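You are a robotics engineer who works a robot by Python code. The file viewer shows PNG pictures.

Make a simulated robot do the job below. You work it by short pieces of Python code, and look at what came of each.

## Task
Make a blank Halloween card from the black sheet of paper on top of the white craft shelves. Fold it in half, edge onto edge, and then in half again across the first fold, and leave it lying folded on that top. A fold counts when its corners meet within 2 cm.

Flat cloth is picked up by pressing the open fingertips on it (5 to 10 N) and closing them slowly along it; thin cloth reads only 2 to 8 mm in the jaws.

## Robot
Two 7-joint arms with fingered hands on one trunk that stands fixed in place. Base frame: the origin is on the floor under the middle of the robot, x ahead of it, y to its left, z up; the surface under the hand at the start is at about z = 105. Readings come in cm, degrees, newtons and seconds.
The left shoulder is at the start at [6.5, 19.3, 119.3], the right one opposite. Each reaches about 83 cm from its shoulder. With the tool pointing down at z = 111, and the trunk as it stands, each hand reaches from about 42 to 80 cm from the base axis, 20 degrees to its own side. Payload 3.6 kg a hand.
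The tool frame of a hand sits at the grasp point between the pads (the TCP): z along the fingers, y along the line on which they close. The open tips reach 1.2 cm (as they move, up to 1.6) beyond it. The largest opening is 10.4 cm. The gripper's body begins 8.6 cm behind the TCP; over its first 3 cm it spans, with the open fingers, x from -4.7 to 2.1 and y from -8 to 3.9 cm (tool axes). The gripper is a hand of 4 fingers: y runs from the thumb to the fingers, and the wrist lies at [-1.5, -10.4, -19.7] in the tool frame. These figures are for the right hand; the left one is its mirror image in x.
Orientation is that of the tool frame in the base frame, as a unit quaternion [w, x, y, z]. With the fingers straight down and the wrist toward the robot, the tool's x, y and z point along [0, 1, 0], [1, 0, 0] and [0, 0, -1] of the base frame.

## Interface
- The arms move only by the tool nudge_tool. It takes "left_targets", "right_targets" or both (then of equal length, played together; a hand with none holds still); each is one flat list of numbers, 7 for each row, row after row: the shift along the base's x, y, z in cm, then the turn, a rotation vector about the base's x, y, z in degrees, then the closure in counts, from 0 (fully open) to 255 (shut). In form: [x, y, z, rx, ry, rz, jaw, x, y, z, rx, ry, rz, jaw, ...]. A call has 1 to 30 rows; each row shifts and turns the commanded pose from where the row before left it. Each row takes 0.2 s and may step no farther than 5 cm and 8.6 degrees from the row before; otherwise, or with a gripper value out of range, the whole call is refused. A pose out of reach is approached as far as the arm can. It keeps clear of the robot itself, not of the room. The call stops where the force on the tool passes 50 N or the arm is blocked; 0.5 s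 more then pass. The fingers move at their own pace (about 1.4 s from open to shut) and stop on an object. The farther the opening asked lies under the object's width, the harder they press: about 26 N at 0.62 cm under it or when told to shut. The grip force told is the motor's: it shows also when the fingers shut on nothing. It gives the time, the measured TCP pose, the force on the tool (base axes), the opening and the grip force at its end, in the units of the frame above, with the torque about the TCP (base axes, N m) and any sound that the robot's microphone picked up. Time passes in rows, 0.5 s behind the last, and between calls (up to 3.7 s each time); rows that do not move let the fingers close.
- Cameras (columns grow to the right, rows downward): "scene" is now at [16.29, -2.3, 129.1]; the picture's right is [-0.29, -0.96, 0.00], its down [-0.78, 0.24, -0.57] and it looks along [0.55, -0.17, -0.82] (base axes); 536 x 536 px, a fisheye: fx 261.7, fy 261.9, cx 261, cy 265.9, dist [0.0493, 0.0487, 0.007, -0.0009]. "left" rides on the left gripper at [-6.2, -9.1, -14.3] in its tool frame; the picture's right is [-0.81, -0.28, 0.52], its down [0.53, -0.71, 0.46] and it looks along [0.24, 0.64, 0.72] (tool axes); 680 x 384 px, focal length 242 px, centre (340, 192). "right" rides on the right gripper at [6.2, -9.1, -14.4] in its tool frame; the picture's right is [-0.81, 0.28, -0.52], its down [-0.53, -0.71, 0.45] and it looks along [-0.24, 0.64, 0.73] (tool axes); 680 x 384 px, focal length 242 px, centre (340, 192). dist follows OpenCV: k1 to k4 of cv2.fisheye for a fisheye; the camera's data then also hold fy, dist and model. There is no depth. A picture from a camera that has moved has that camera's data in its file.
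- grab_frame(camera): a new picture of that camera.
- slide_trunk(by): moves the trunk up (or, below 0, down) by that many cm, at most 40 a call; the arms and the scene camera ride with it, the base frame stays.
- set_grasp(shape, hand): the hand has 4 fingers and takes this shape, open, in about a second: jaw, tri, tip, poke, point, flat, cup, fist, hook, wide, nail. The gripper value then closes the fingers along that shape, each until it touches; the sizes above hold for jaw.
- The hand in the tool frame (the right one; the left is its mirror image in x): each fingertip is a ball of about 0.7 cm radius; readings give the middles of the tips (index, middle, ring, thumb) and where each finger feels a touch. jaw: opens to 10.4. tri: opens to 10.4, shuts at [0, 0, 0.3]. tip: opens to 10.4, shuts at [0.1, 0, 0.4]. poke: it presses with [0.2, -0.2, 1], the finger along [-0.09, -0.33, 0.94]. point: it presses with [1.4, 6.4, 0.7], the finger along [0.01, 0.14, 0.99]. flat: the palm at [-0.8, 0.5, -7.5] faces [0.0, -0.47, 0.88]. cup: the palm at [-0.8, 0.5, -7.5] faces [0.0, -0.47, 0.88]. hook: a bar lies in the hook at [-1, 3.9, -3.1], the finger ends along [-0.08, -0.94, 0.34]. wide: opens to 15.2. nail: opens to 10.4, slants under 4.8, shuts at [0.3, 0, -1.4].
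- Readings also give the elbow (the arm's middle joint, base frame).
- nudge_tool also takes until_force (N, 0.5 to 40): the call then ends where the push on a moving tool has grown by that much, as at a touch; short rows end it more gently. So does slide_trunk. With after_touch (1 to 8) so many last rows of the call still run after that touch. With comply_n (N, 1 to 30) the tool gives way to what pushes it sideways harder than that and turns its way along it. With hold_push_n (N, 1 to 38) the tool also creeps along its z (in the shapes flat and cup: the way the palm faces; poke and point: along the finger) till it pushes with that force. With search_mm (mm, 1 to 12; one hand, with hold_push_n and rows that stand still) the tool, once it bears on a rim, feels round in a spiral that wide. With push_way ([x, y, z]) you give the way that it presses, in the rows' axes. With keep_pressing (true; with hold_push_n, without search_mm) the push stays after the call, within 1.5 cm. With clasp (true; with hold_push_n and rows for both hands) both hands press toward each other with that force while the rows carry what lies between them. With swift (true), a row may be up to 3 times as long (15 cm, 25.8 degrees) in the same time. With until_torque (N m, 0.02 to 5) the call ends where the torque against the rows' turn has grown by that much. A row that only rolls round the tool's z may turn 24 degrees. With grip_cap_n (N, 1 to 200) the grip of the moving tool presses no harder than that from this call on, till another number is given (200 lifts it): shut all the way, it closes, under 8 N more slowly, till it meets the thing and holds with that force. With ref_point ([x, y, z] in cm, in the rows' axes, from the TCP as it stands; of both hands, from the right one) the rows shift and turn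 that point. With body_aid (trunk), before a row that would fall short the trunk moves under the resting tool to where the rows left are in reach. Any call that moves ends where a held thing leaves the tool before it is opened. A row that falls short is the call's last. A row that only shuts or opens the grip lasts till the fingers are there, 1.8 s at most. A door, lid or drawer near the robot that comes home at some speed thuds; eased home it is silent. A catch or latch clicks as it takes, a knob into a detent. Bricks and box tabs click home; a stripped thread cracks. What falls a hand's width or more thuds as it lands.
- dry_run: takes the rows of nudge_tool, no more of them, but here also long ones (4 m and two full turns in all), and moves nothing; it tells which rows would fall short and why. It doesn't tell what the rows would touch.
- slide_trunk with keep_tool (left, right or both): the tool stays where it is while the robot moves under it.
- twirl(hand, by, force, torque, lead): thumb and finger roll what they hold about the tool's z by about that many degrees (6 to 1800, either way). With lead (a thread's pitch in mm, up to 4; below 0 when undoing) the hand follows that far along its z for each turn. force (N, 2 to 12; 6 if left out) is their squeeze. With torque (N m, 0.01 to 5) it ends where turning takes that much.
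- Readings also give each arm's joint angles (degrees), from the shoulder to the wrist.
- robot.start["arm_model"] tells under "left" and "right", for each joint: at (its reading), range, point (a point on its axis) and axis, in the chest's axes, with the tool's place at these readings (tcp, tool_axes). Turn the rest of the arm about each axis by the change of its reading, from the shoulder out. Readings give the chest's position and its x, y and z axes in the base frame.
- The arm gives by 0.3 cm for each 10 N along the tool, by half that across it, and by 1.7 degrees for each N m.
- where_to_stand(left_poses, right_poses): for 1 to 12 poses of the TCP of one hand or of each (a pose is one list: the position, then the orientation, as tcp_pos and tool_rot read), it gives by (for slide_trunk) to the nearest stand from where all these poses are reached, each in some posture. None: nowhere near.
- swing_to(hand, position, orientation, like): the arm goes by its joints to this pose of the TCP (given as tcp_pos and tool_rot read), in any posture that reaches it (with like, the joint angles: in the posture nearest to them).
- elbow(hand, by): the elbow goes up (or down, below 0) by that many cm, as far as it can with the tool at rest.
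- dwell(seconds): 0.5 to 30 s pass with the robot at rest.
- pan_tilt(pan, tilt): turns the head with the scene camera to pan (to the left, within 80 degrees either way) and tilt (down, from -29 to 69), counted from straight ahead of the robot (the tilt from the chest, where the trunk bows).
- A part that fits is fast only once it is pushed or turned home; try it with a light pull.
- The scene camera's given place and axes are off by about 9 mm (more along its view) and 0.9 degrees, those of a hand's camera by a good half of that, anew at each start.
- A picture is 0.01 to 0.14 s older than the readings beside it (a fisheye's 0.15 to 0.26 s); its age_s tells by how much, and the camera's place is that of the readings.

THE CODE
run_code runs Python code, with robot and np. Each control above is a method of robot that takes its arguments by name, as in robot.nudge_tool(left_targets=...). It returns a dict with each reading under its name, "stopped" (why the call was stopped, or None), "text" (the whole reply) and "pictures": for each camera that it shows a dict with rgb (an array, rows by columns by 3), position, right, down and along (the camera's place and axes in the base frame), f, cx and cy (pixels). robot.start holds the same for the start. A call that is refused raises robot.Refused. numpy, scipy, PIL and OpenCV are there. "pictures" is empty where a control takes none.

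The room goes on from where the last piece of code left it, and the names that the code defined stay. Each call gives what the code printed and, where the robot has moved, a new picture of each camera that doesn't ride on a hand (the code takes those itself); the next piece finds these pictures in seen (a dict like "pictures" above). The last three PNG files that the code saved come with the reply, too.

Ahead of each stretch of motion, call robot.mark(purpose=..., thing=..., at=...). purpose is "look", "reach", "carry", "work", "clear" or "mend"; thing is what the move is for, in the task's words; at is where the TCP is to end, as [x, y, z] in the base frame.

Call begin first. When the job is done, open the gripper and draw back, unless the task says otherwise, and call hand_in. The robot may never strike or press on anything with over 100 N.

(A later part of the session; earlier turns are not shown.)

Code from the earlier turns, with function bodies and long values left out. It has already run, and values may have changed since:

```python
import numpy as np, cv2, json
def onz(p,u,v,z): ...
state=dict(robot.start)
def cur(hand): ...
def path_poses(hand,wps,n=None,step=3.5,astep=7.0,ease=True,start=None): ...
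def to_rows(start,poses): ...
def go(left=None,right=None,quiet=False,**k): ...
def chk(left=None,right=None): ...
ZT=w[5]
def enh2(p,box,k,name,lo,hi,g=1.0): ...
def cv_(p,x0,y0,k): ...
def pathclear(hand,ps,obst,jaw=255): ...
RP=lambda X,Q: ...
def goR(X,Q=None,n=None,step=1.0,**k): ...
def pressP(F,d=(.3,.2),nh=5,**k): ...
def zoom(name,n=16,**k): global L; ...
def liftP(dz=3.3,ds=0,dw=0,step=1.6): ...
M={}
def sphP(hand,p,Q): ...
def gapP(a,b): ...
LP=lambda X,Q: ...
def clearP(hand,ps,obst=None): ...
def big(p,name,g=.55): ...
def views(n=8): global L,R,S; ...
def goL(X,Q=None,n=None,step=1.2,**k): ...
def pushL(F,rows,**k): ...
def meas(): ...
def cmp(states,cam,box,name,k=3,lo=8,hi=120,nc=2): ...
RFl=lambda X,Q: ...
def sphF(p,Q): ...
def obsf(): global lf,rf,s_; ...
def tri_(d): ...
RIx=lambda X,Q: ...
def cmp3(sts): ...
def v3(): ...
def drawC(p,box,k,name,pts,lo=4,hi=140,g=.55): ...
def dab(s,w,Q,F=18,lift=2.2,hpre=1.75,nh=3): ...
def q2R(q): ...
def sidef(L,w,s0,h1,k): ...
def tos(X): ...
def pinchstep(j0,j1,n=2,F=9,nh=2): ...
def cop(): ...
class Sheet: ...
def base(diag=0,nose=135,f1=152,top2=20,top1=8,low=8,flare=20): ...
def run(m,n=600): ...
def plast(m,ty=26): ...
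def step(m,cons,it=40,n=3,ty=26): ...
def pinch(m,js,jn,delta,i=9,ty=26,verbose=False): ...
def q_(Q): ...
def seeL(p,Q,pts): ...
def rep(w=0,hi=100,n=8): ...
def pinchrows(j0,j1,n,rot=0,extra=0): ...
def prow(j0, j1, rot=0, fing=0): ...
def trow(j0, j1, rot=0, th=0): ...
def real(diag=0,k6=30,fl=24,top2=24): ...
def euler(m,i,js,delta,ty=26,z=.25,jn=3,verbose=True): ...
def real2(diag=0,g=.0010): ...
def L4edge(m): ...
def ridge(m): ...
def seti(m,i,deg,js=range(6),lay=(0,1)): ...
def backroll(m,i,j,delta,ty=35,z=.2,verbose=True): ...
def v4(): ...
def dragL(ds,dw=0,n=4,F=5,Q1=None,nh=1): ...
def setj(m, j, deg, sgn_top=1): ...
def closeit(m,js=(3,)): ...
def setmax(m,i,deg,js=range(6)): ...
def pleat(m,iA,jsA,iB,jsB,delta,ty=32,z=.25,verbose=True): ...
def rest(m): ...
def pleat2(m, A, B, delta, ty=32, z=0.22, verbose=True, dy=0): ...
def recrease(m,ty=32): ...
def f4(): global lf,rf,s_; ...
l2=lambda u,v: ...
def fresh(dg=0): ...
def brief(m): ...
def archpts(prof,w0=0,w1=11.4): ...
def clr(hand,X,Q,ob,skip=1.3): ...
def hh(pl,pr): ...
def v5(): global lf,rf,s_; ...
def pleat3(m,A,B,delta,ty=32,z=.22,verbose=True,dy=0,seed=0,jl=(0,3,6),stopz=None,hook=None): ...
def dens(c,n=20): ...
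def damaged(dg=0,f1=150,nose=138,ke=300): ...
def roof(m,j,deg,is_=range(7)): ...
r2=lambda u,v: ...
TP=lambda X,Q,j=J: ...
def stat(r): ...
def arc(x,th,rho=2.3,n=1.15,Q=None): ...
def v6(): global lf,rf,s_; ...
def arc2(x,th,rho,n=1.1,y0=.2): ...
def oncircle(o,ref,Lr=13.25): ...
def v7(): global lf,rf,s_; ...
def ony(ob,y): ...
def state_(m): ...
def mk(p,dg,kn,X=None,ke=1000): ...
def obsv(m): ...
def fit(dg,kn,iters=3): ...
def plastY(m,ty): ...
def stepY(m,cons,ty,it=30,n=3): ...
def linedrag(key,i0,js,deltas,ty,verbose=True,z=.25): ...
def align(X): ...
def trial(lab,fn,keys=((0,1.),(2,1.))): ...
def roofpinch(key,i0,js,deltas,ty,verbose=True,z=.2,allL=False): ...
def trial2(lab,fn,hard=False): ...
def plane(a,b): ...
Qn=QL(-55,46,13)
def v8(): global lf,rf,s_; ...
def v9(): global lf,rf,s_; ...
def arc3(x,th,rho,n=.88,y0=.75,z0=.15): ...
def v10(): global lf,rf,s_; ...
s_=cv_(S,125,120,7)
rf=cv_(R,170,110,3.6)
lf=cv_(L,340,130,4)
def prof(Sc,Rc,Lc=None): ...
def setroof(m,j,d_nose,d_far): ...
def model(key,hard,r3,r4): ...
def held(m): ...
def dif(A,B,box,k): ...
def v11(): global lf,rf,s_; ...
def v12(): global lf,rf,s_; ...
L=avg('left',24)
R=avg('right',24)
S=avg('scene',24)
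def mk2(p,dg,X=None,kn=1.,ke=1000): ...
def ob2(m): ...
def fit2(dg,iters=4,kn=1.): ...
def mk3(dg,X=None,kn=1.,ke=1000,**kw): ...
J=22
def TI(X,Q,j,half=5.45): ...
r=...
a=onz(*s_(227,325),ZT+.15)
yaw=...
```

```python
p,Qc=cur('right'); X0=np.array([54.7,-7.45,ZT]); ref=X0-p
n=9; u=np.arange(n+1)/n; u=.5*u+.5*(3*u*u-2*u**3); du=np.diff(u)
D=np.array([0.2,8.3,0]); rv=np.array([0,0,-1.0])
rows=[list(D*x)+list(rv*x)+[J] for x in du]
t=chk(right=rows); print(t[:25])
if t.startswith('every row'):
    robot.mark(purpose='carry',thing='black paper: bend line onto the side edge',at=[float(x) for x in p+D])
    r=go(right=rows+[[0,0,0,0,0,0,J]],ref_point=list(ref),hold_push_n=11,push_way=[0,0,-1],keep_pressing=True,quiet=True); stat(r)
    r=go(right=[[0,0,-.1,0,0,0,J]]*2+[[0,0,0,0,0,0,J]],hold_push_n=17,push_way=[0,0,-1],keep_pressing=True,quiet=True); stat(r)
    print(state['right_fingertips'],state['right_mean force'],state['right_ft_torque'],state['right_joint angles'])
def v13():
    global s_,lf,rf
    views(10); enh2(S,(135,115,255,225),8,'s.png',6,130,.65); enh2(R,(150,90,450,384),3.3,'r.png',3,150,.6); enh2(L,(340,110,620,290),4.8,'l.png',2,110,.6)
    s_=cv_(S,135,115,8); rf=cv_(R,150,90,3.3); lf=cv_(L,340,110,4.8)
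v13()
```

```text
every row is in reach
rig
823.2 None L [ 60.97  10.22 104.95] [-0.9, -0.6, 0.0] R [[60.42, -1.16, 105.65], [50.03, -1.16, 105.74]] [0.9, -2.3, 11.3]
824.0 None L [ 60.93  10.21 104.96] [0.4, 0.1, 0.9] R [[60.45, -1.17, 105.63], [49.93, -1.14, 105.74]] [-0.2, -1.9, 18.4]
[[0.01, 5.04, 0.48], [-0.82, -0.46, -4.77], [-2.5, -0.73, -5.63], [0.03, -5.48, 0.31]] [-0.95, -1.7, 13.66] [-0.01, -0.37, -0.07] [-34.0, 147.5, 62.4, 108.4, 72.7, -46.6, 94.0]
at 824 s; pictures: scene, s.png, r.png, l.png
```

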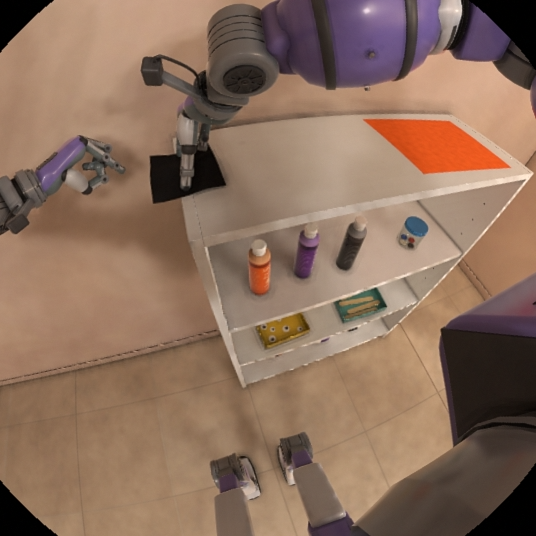

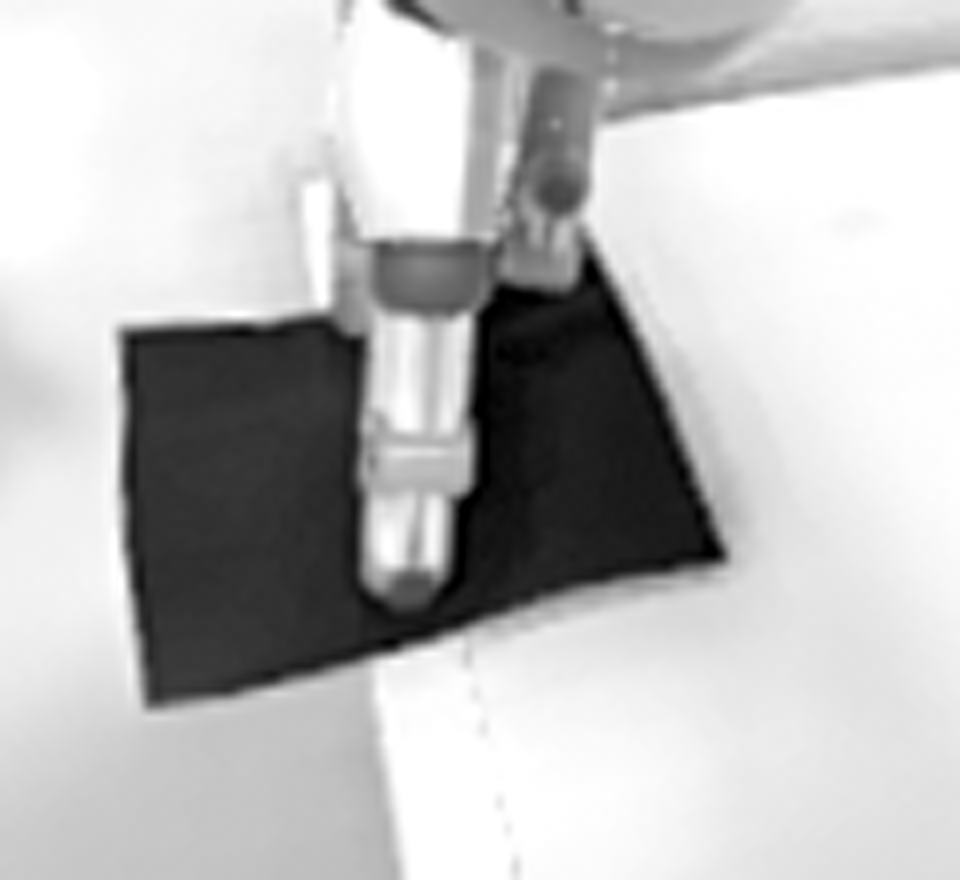

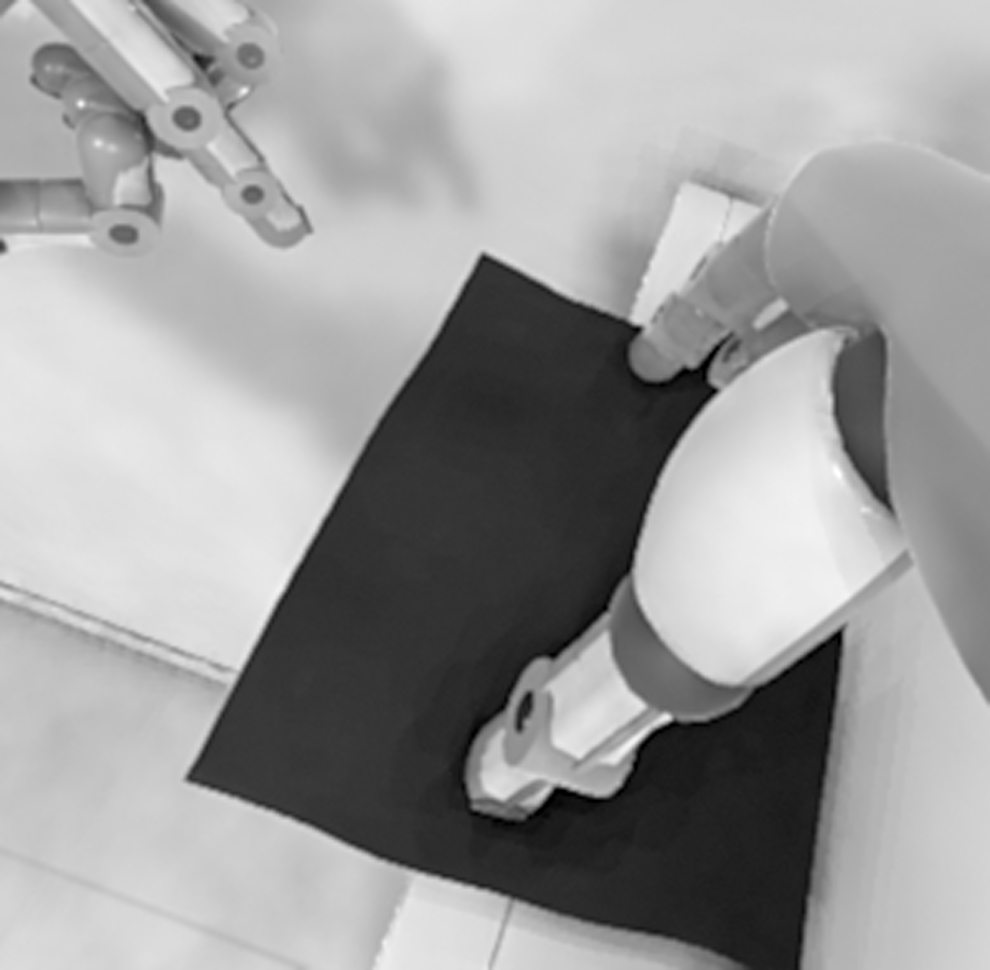

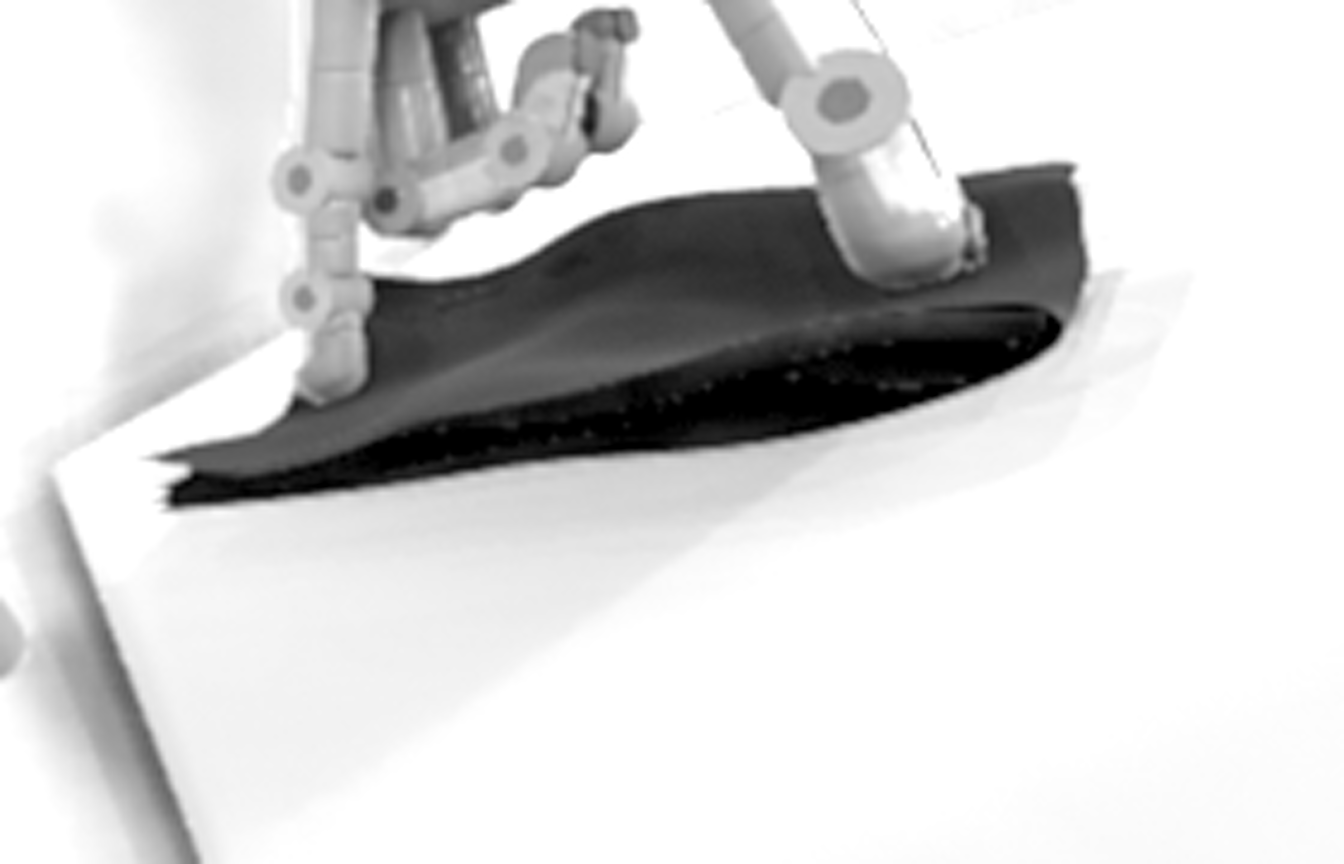

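```python
tri_({'c4':(s_(116,327),rf(483,252),lf(147,460)),'nl':(s_(146,711),rf(185,779),lf(1062,327)),'nr':(s_(729,561),lf(1077,167))})
for nm,o in (('c3',lf(160,485)),('c1',lf(165,507))): print(nm,(ony(o,4.5)-[0,0,ZT]).round(2))
print('edge',[onz(*o,ZT).round(2).tolist() for o in (rf(683,181),rf(632,318),rf(413,872),rf(376,965))])
print([(ony(lf(*q),4.4)-[0,0,ZT]).round(2).tolist() for q in ((1000,308),(880,308),(760,333),(600,385),(400,428),(250,478))])
print([(ony(lf(640,203),y)-[0,0,ZT]).round(2).tolist() for y in (-6.5,-4.7,-3)])
```

```text
c4 [ 61.46   4.49 105.88] [ 1.14 -9.76  1.1 ] [0.06, 0.02, 0.04]
nl [ 47.96   4.24 105.31] [14.6  -8.63  0.54] [0.13, 0.06, 0.14]
nr [ 48.46  -6.97 105.07] [13.38  2.52  0.3 ] [0.05, 0.05]
c3 [61.34  4.5   0.53]
c1 [61.43  4.5   0.08]
edge [[68.87, 0.05, 104.77], [62.02, -0.01, 104.77], [47.88, 0.06, 104.77], [46.53, 0.07, 104.77]]
[[48.51, 4.4, 1.02], [49.57, 4.4, 1.28], [50.84, 4.4, 1.25], [52.92, 4.4, 0.95], [56.11, 4.4, 0.82], [59.3, 4.4, 0.37]]
[[55.28, -6.5, 1.91], [54.69, -4.7, 2.14], [54.14, -3.0, 2.36]]
at 824 s; pictures: none, as the robot has not moved
```

```python
J=10
p,Qc=cur('right'); ref=np.array([60.5,-1.2,ZT])-p
robot.mark(purpose='work',thing='black paper: hold it shut',at=[float(x) for x in p+[0,.2,0]])
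r=go(right=[[0,.05,0,0,-.35,-.65,J]]*2+[[0,0,0,0,0,0,J]]*2,ref_point=list(ref),hold_push_n=18,push_way=[0,0,-1],keep_pressing=True,quiet=True); stat(r)
print(state['right_fingertips'],state['right_mean force'],state['right_ft_torque'])
wl=[LP([56.5,7.3,107.3],Qn),LP([52.3,4.3,107.5],Qn),arc3(51.4,-2,2.7,1.2),arc3(51.2,25,2.6),arc3(51.0,52,2.35)]
sl,pl=path_poses('left',wl,step=1.35); rl=to_rows(sl,pl); print([hh(a,cur('right')) for a in pl]); t=chk(left=rl); print(len(rl),t[:30])
if t.startswith('every row') and r['stopped'] is None:
    robot.mark(purpose='work',thing='black paper: curve the card so that it stays shut',at=[float(x) for x in wl[-1][0]])
    r=go(left=rl,quiet=True); stat(r); print(state['right_ft_torque'])
def v14():
    global s_,lf,rf
    views(10); enh2(S,(135,115,255,225),8,'s.png',6,130,.65); enh2(R,(200,110,450,384),3.6,'r.png',3,150,.6); enh2(L,(220,130,520,384),4,'l.png',2,110,.6)
    s_=cv_(S,135,115,8); rf=cv_(R,200,110,3.6); lf=cv_(L,220,130,4)
v14()
```

```text
825.3 None L [ 60.92  10.19 104.97] [0.5, -0.4, 0.1] R [[60.4, -1.0, 105.68], [49.89, -0.94, 105.79]] [0.4, -3.8, 17.9]
[[0.1, 5.04, 0.44], [-0.82, -0.46, -4.77], [-2.5, -0.73, -5.63], [0.0, -5.46, 0.17]] [0.97, -3.62, 18.48] [-0.06, -0.07, -0.01]
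[9.8, 9.2, 8.5, 7.8, 7.1, 6.3, 5.6, 5.1, 4.3, 3.7, 3.5, 3.8, 4.3, 4.5, 4.4]
15 every row is in reach
left fin
828.8 None L [ 50.98   3.07 103.69] [-0.3, 0.1, 2.6] R [[60.47, -1.04, 105.74], [49.82, -0.7, 105.83]] [0.1, -2.9, 18.0]
[-0.04, -0.13, 0.0]
at 830 s; pictures: scene, s.png, r.png, l.png
```

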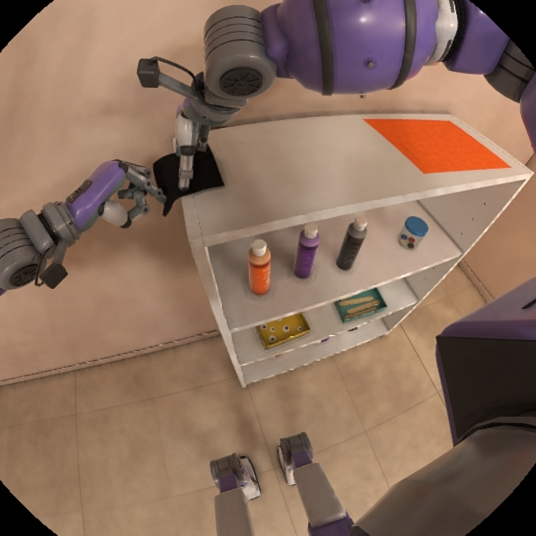

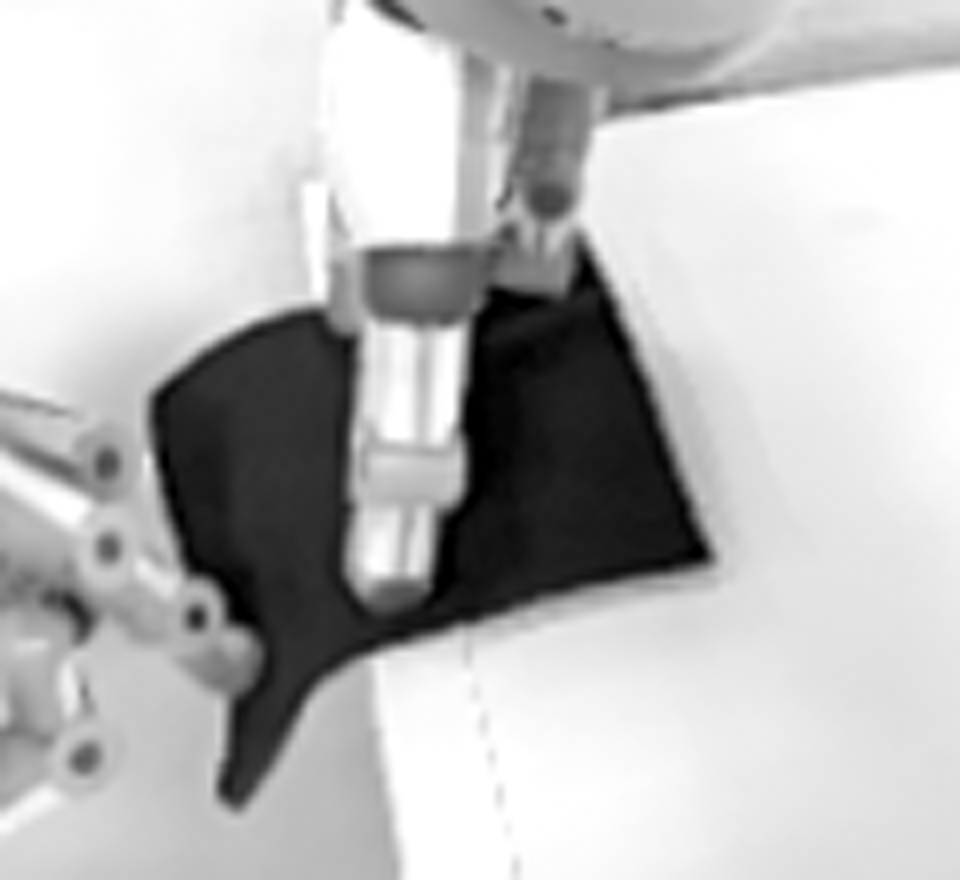

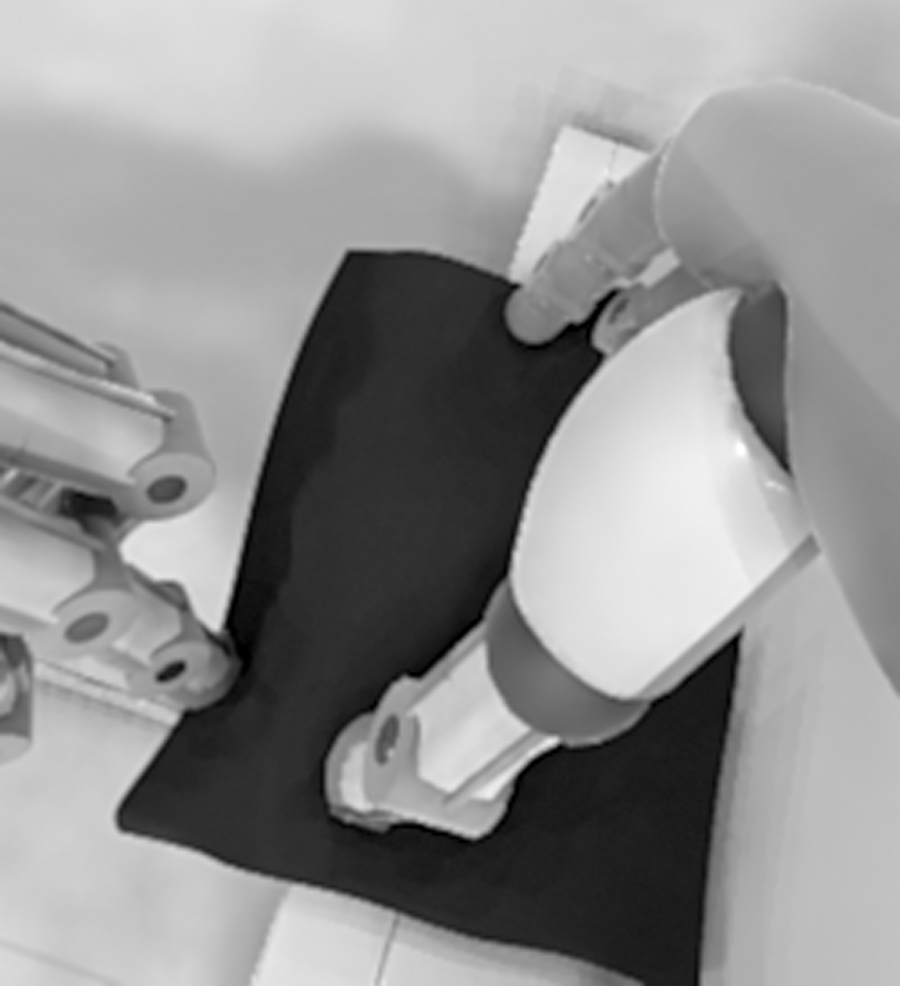

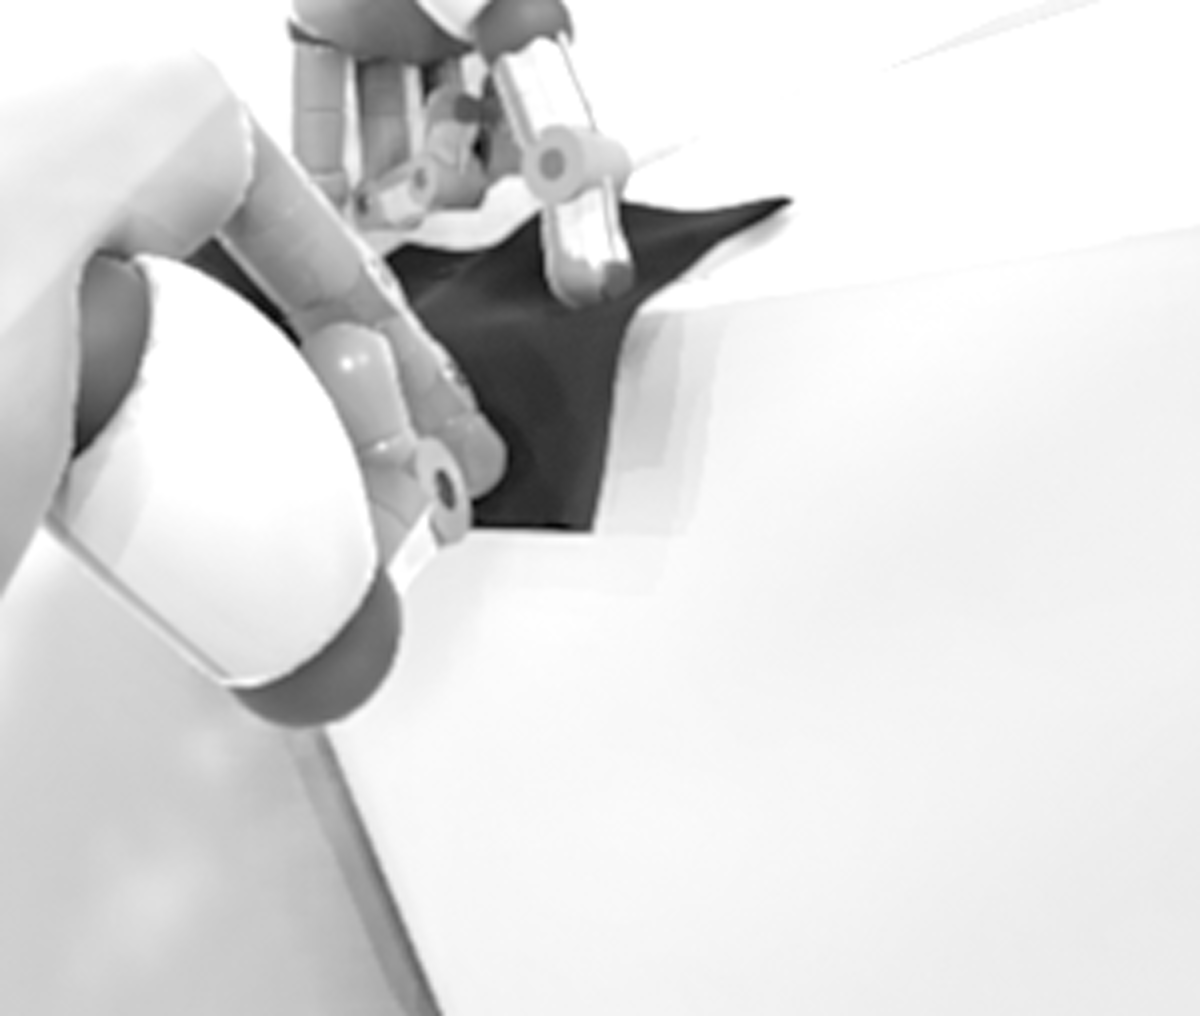

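```python
wl=[arc3(50.6,70,2.1),arc3(50.4,86,1.95),arc3(50.4,99,1.85)]
sl,pl=path_poses('left',wl,step=.7); rl=to_rows(sl,pl); t=chk(left=rl); print(len(rl),t[:30],min(hh(a,cur('right')) for a in pl))
if t.startswith('every row'):
    r=go(left=rl,quiet=True); stat(r)
    if r['stopped'] is None:
        r=go(left=[[0,-.15,0,0,0,0,0]]+[[0]*7]*5,hold_push_n=4.5,push_way=[0,-1,0],keep_pressing=True,quiet=True); stat(r)
    print(state['right_ft_torque']); v14()
```

```text
5 every row is in reach
left fin 3.3
833.3 None L [ 49.87   1.78 102.56] [2.3, 1.4, 2.4] R [[60.26, -0.88, 105.64], [49.72, -0.63, 105.9]] [-1.8, -3.5, 19.0]
835.0 None L [ 49.81   1.47 102.64] [2.6, 2.8, 1.6] R [[60.2, -0.94, 105.74], [49.68, -0.61, 105.9]] [-0.8, -4.2, 18.3]
[0.0, -0.5, 0.06]
at 836 s; pictures: scene, s.png, r.png, l.png
```

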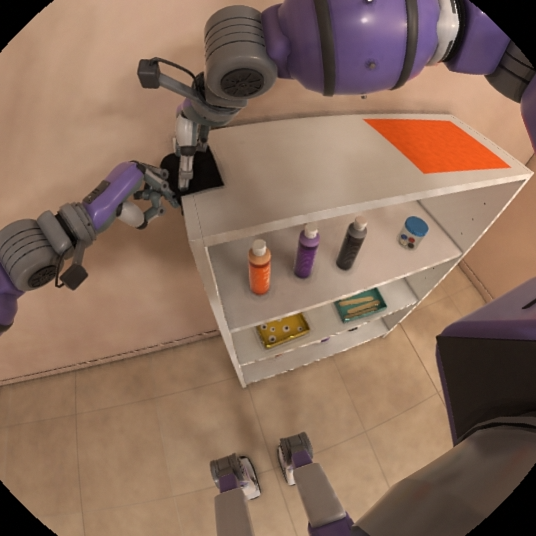

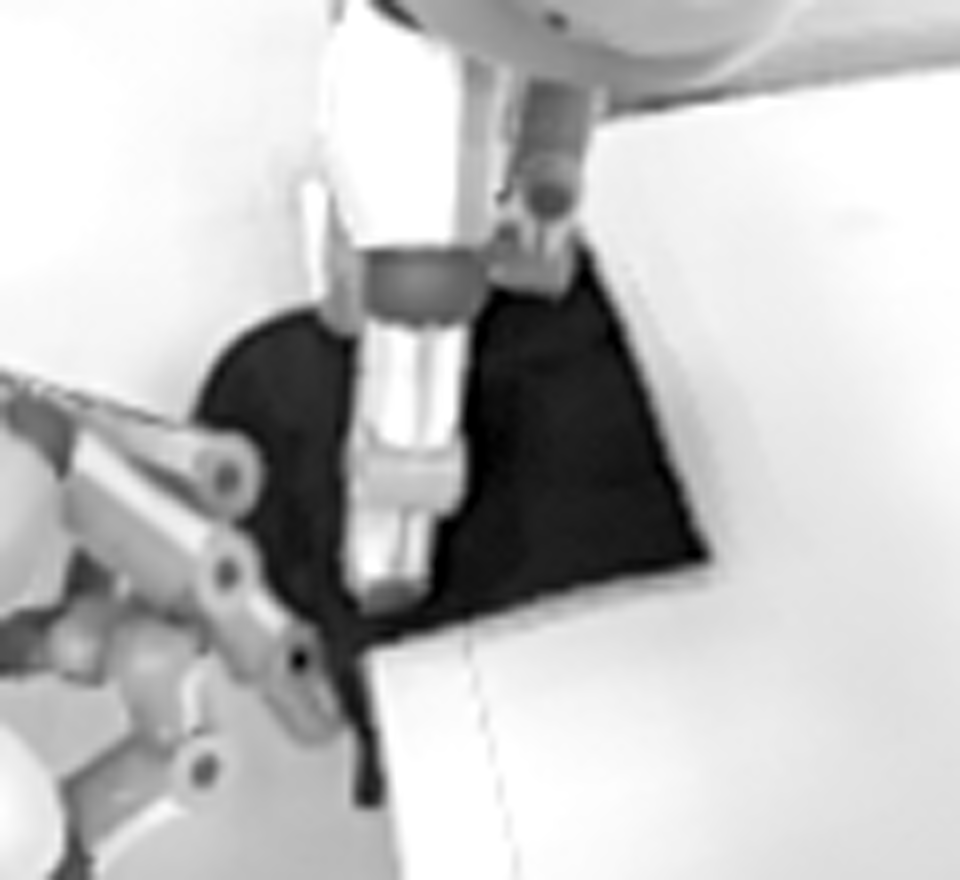

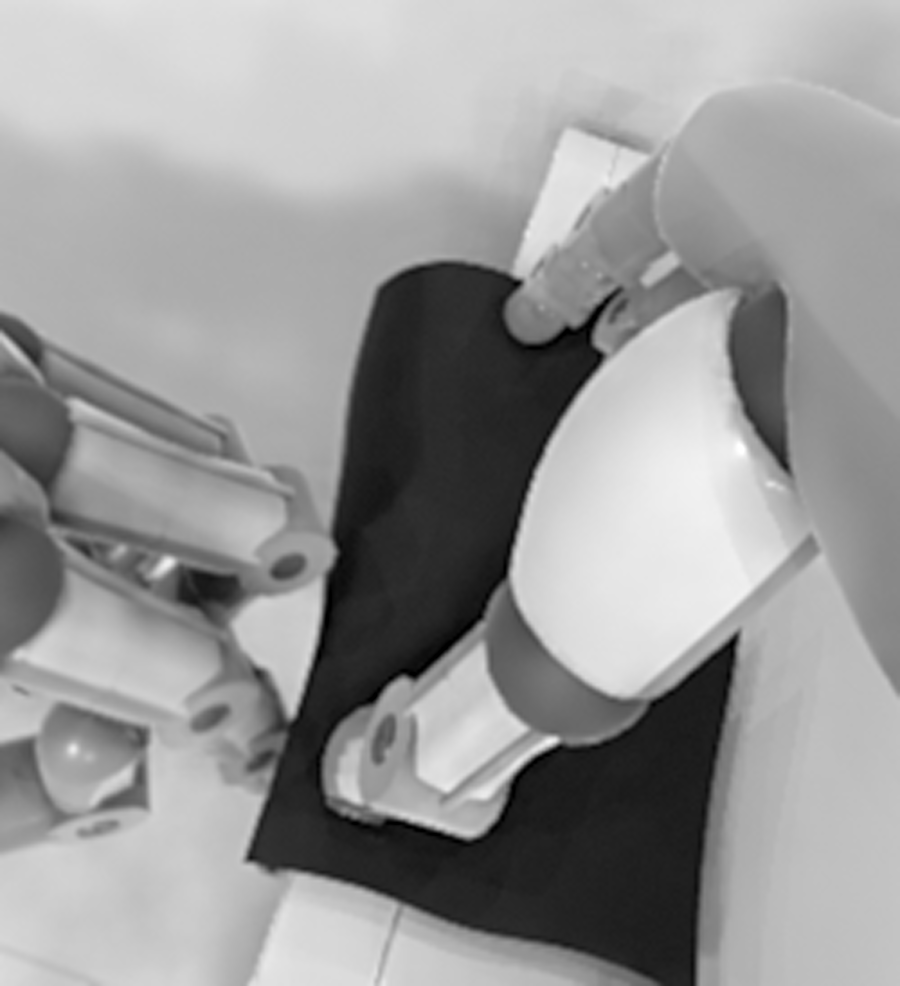

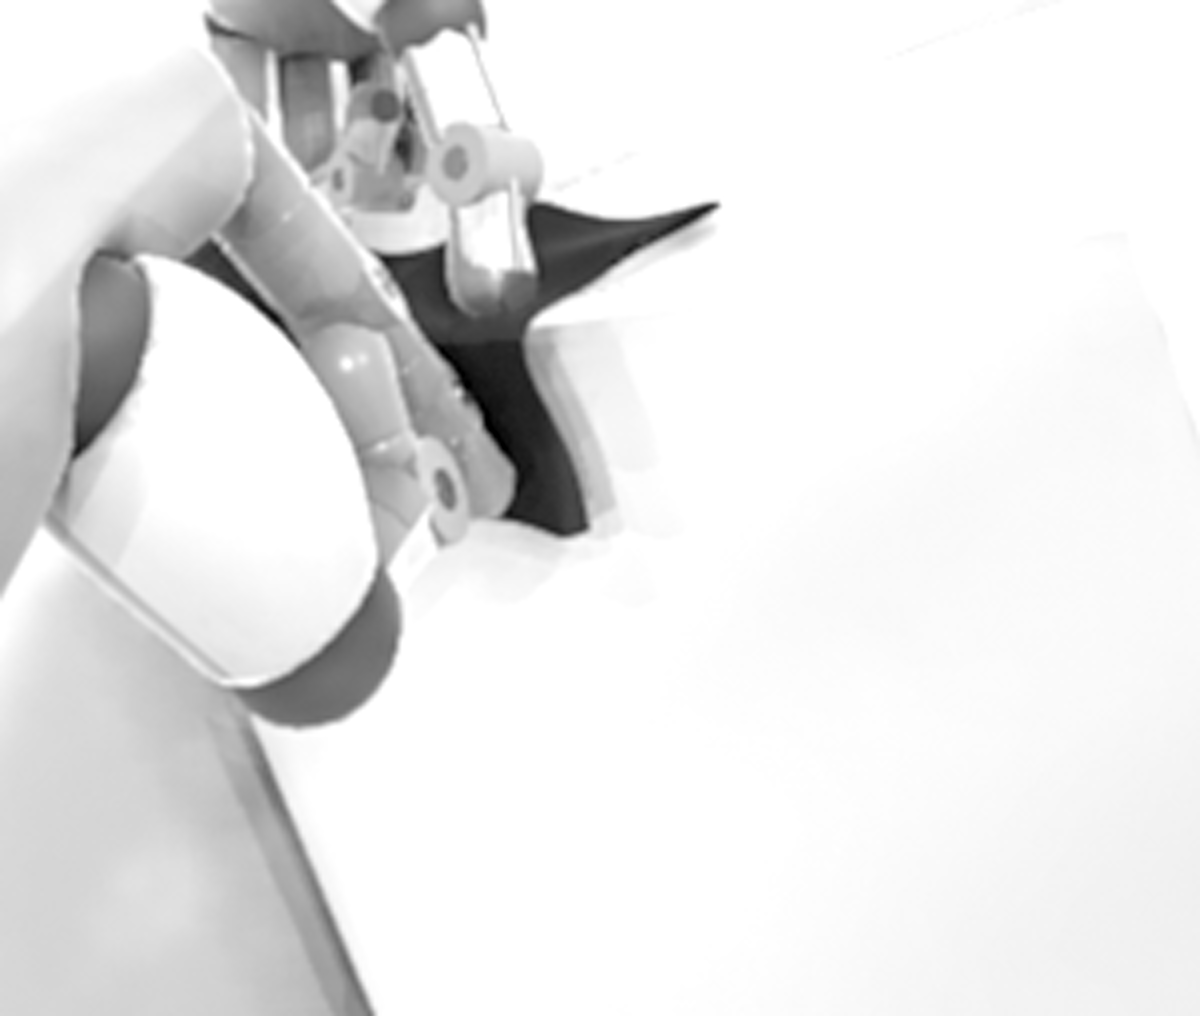

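```python
p,Qc=cur('left')
robot.mark(purpose='work',thing='black paper: set the bend against the side',at=[float(x) for x in p+[10.5,0,.3]])
r=go(left=[[.5,.12,.12,0,0,0,0]]*3+[[.6,0,0,0,0,0,0]]*5,hold_push_n=4,push_way=[0,-1,0],keep_pressing=True,quiet=True); stat(r); print(state['left_fingertips'][0],state['right_ft_torque']); v14()
```

```text
838.3 None L [ 53.92   1.45 102.7 ] [-3.2, 4.3, -1.2] R [[60.24, -0.98, 105.71], [50.0, -0.58, 105.95]] [1.4, -4.7, 17.8]
[-0.39, -1.03, -0.16] [-0.01, -0.43, 0.04]
at 839 s; pictures: scene, s.png, r.png, l.png
```

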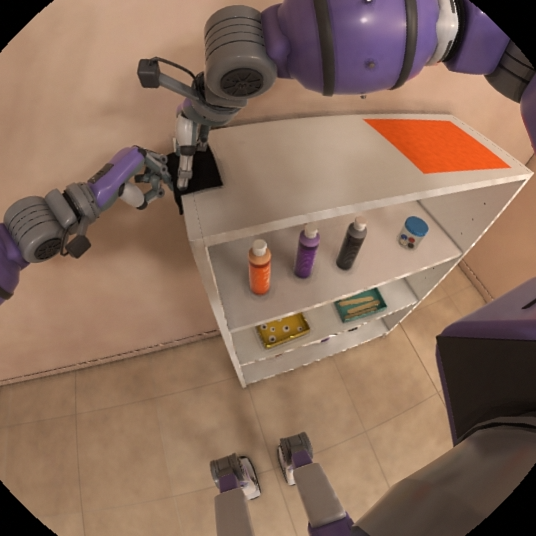

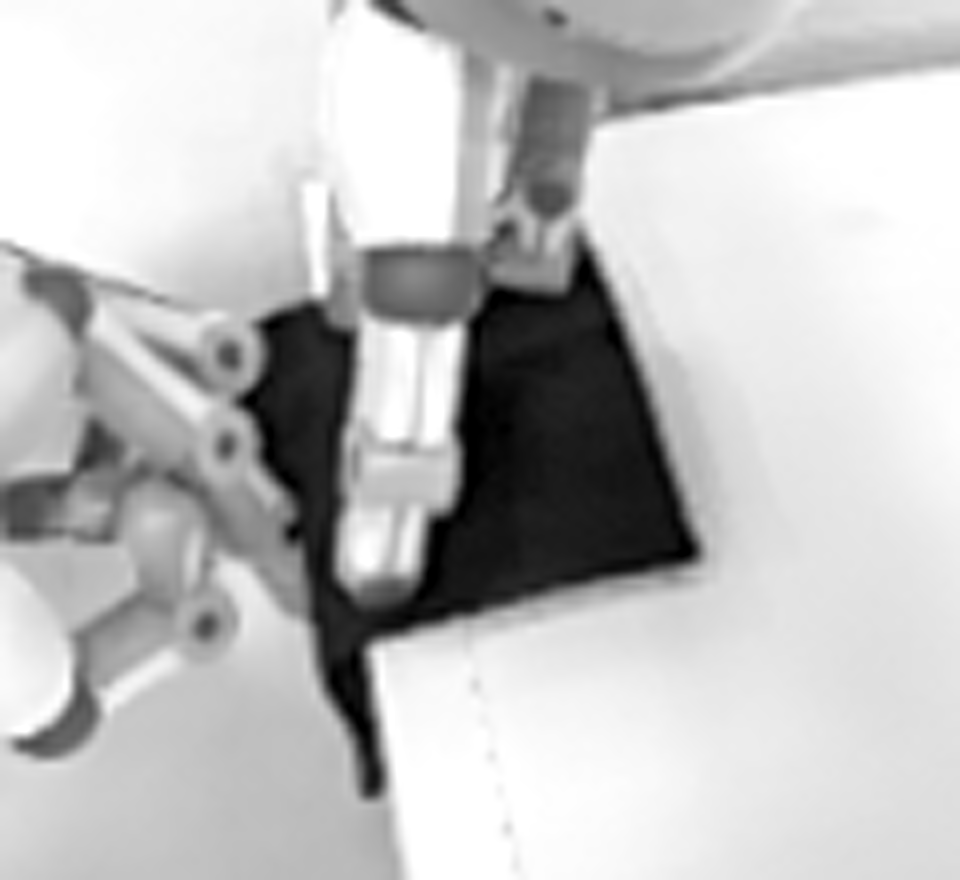

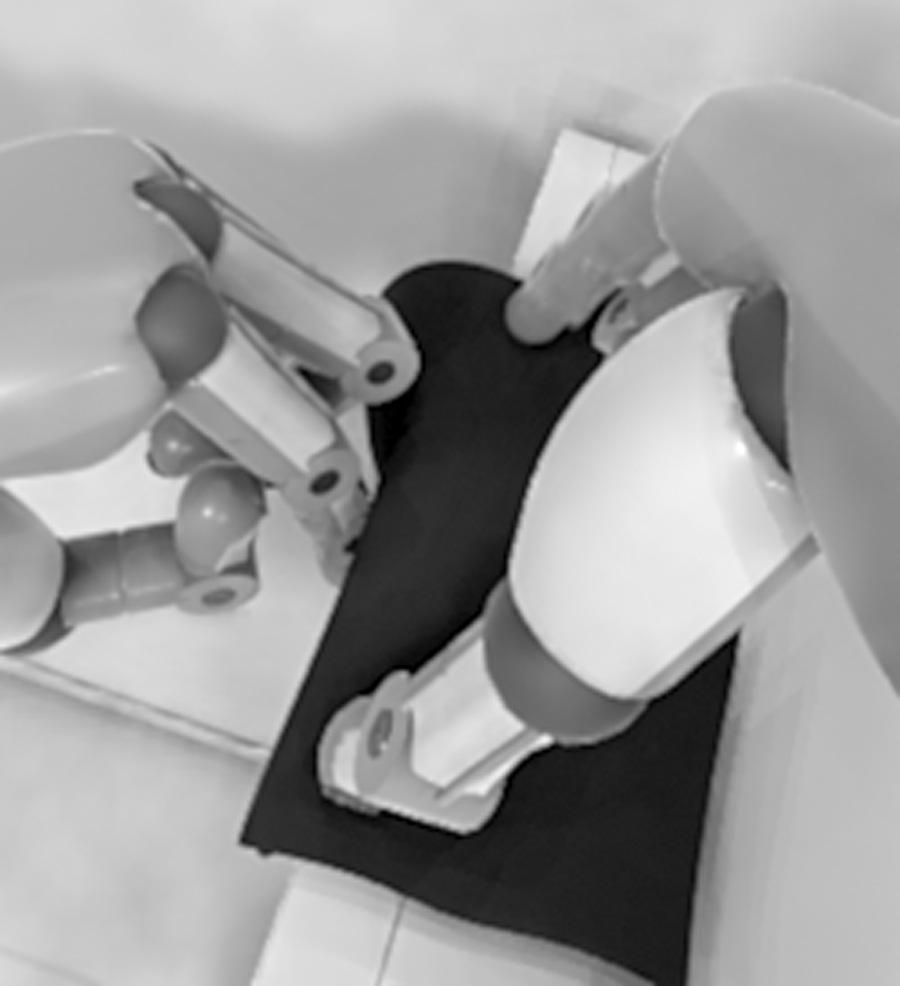

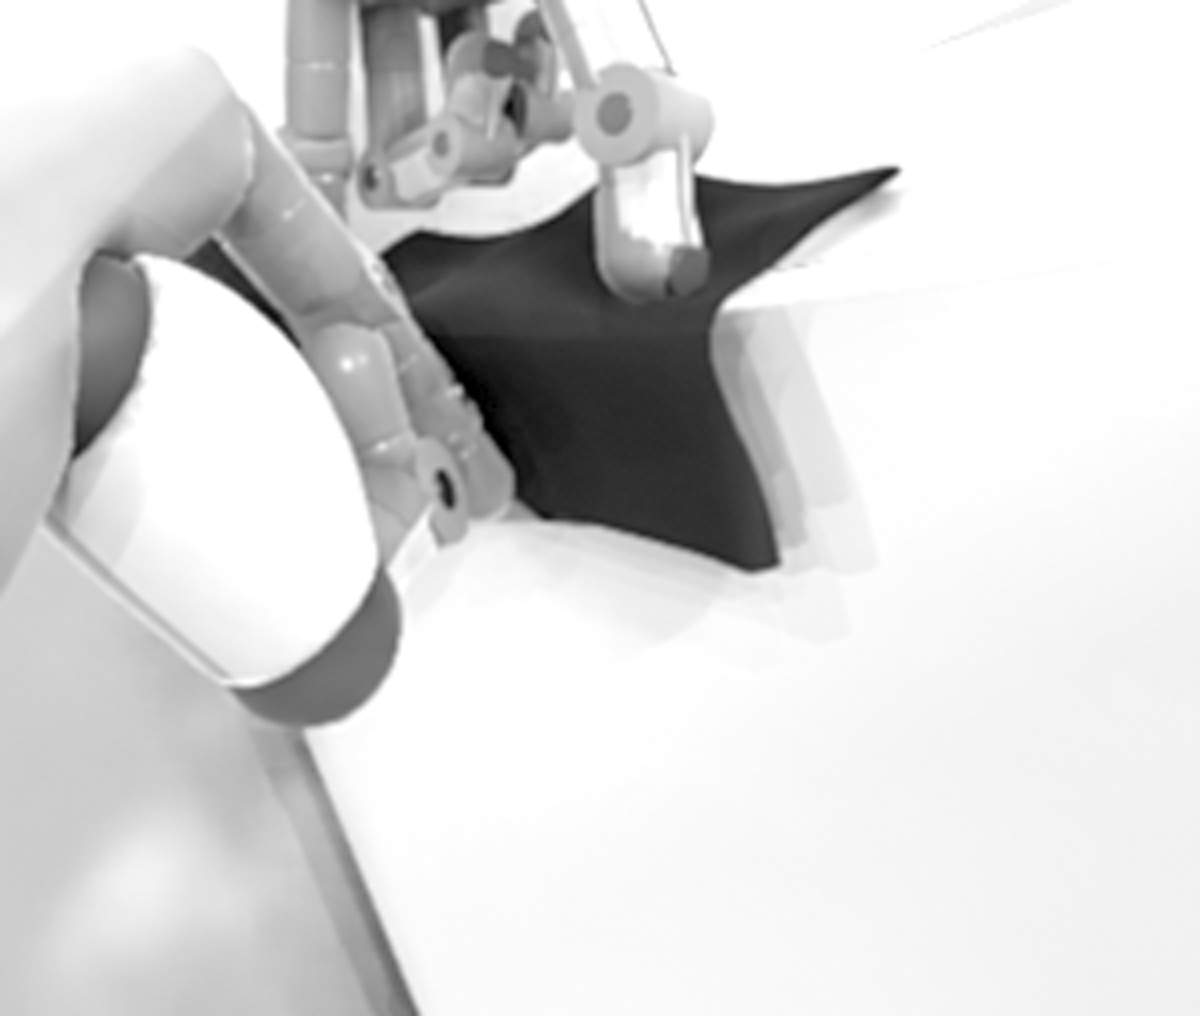

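```python
p,Qc=cur('left'); print([hh((p+[d,.2,.1],Qc),cur('right')) for d in (0,2,3,4,5,6,7)])
r=go(left=[[.55,.12,.06,0,0,0,0]]*3+[[.6,0,0,0,0,0,0]]*8+[[0]*7]*3,hold_push_n=3.5,push_way=[0,-1,0],keep_pressing=True,quiet=True); stat(r); print(state['left_fingertips'][0],state['right_ft_torque']); v14()
```

```text
[0.9, 0.8, 1.3, 2.0, 2.8, 3.4, 3.8]
844.7 None L [ 60.77   1.26 103.15] [0.0, 2.2, -1.1] R [[60.48, -0.84, 105.63], [50.21, -0.38, 106.0]] [3.7, -0.3, 16.7]
[-0.4, -0.72, -0.07] [0.03, -0.14, -0.25]
at 846 s; pictures: scene, s.png, r.png, l.png
```

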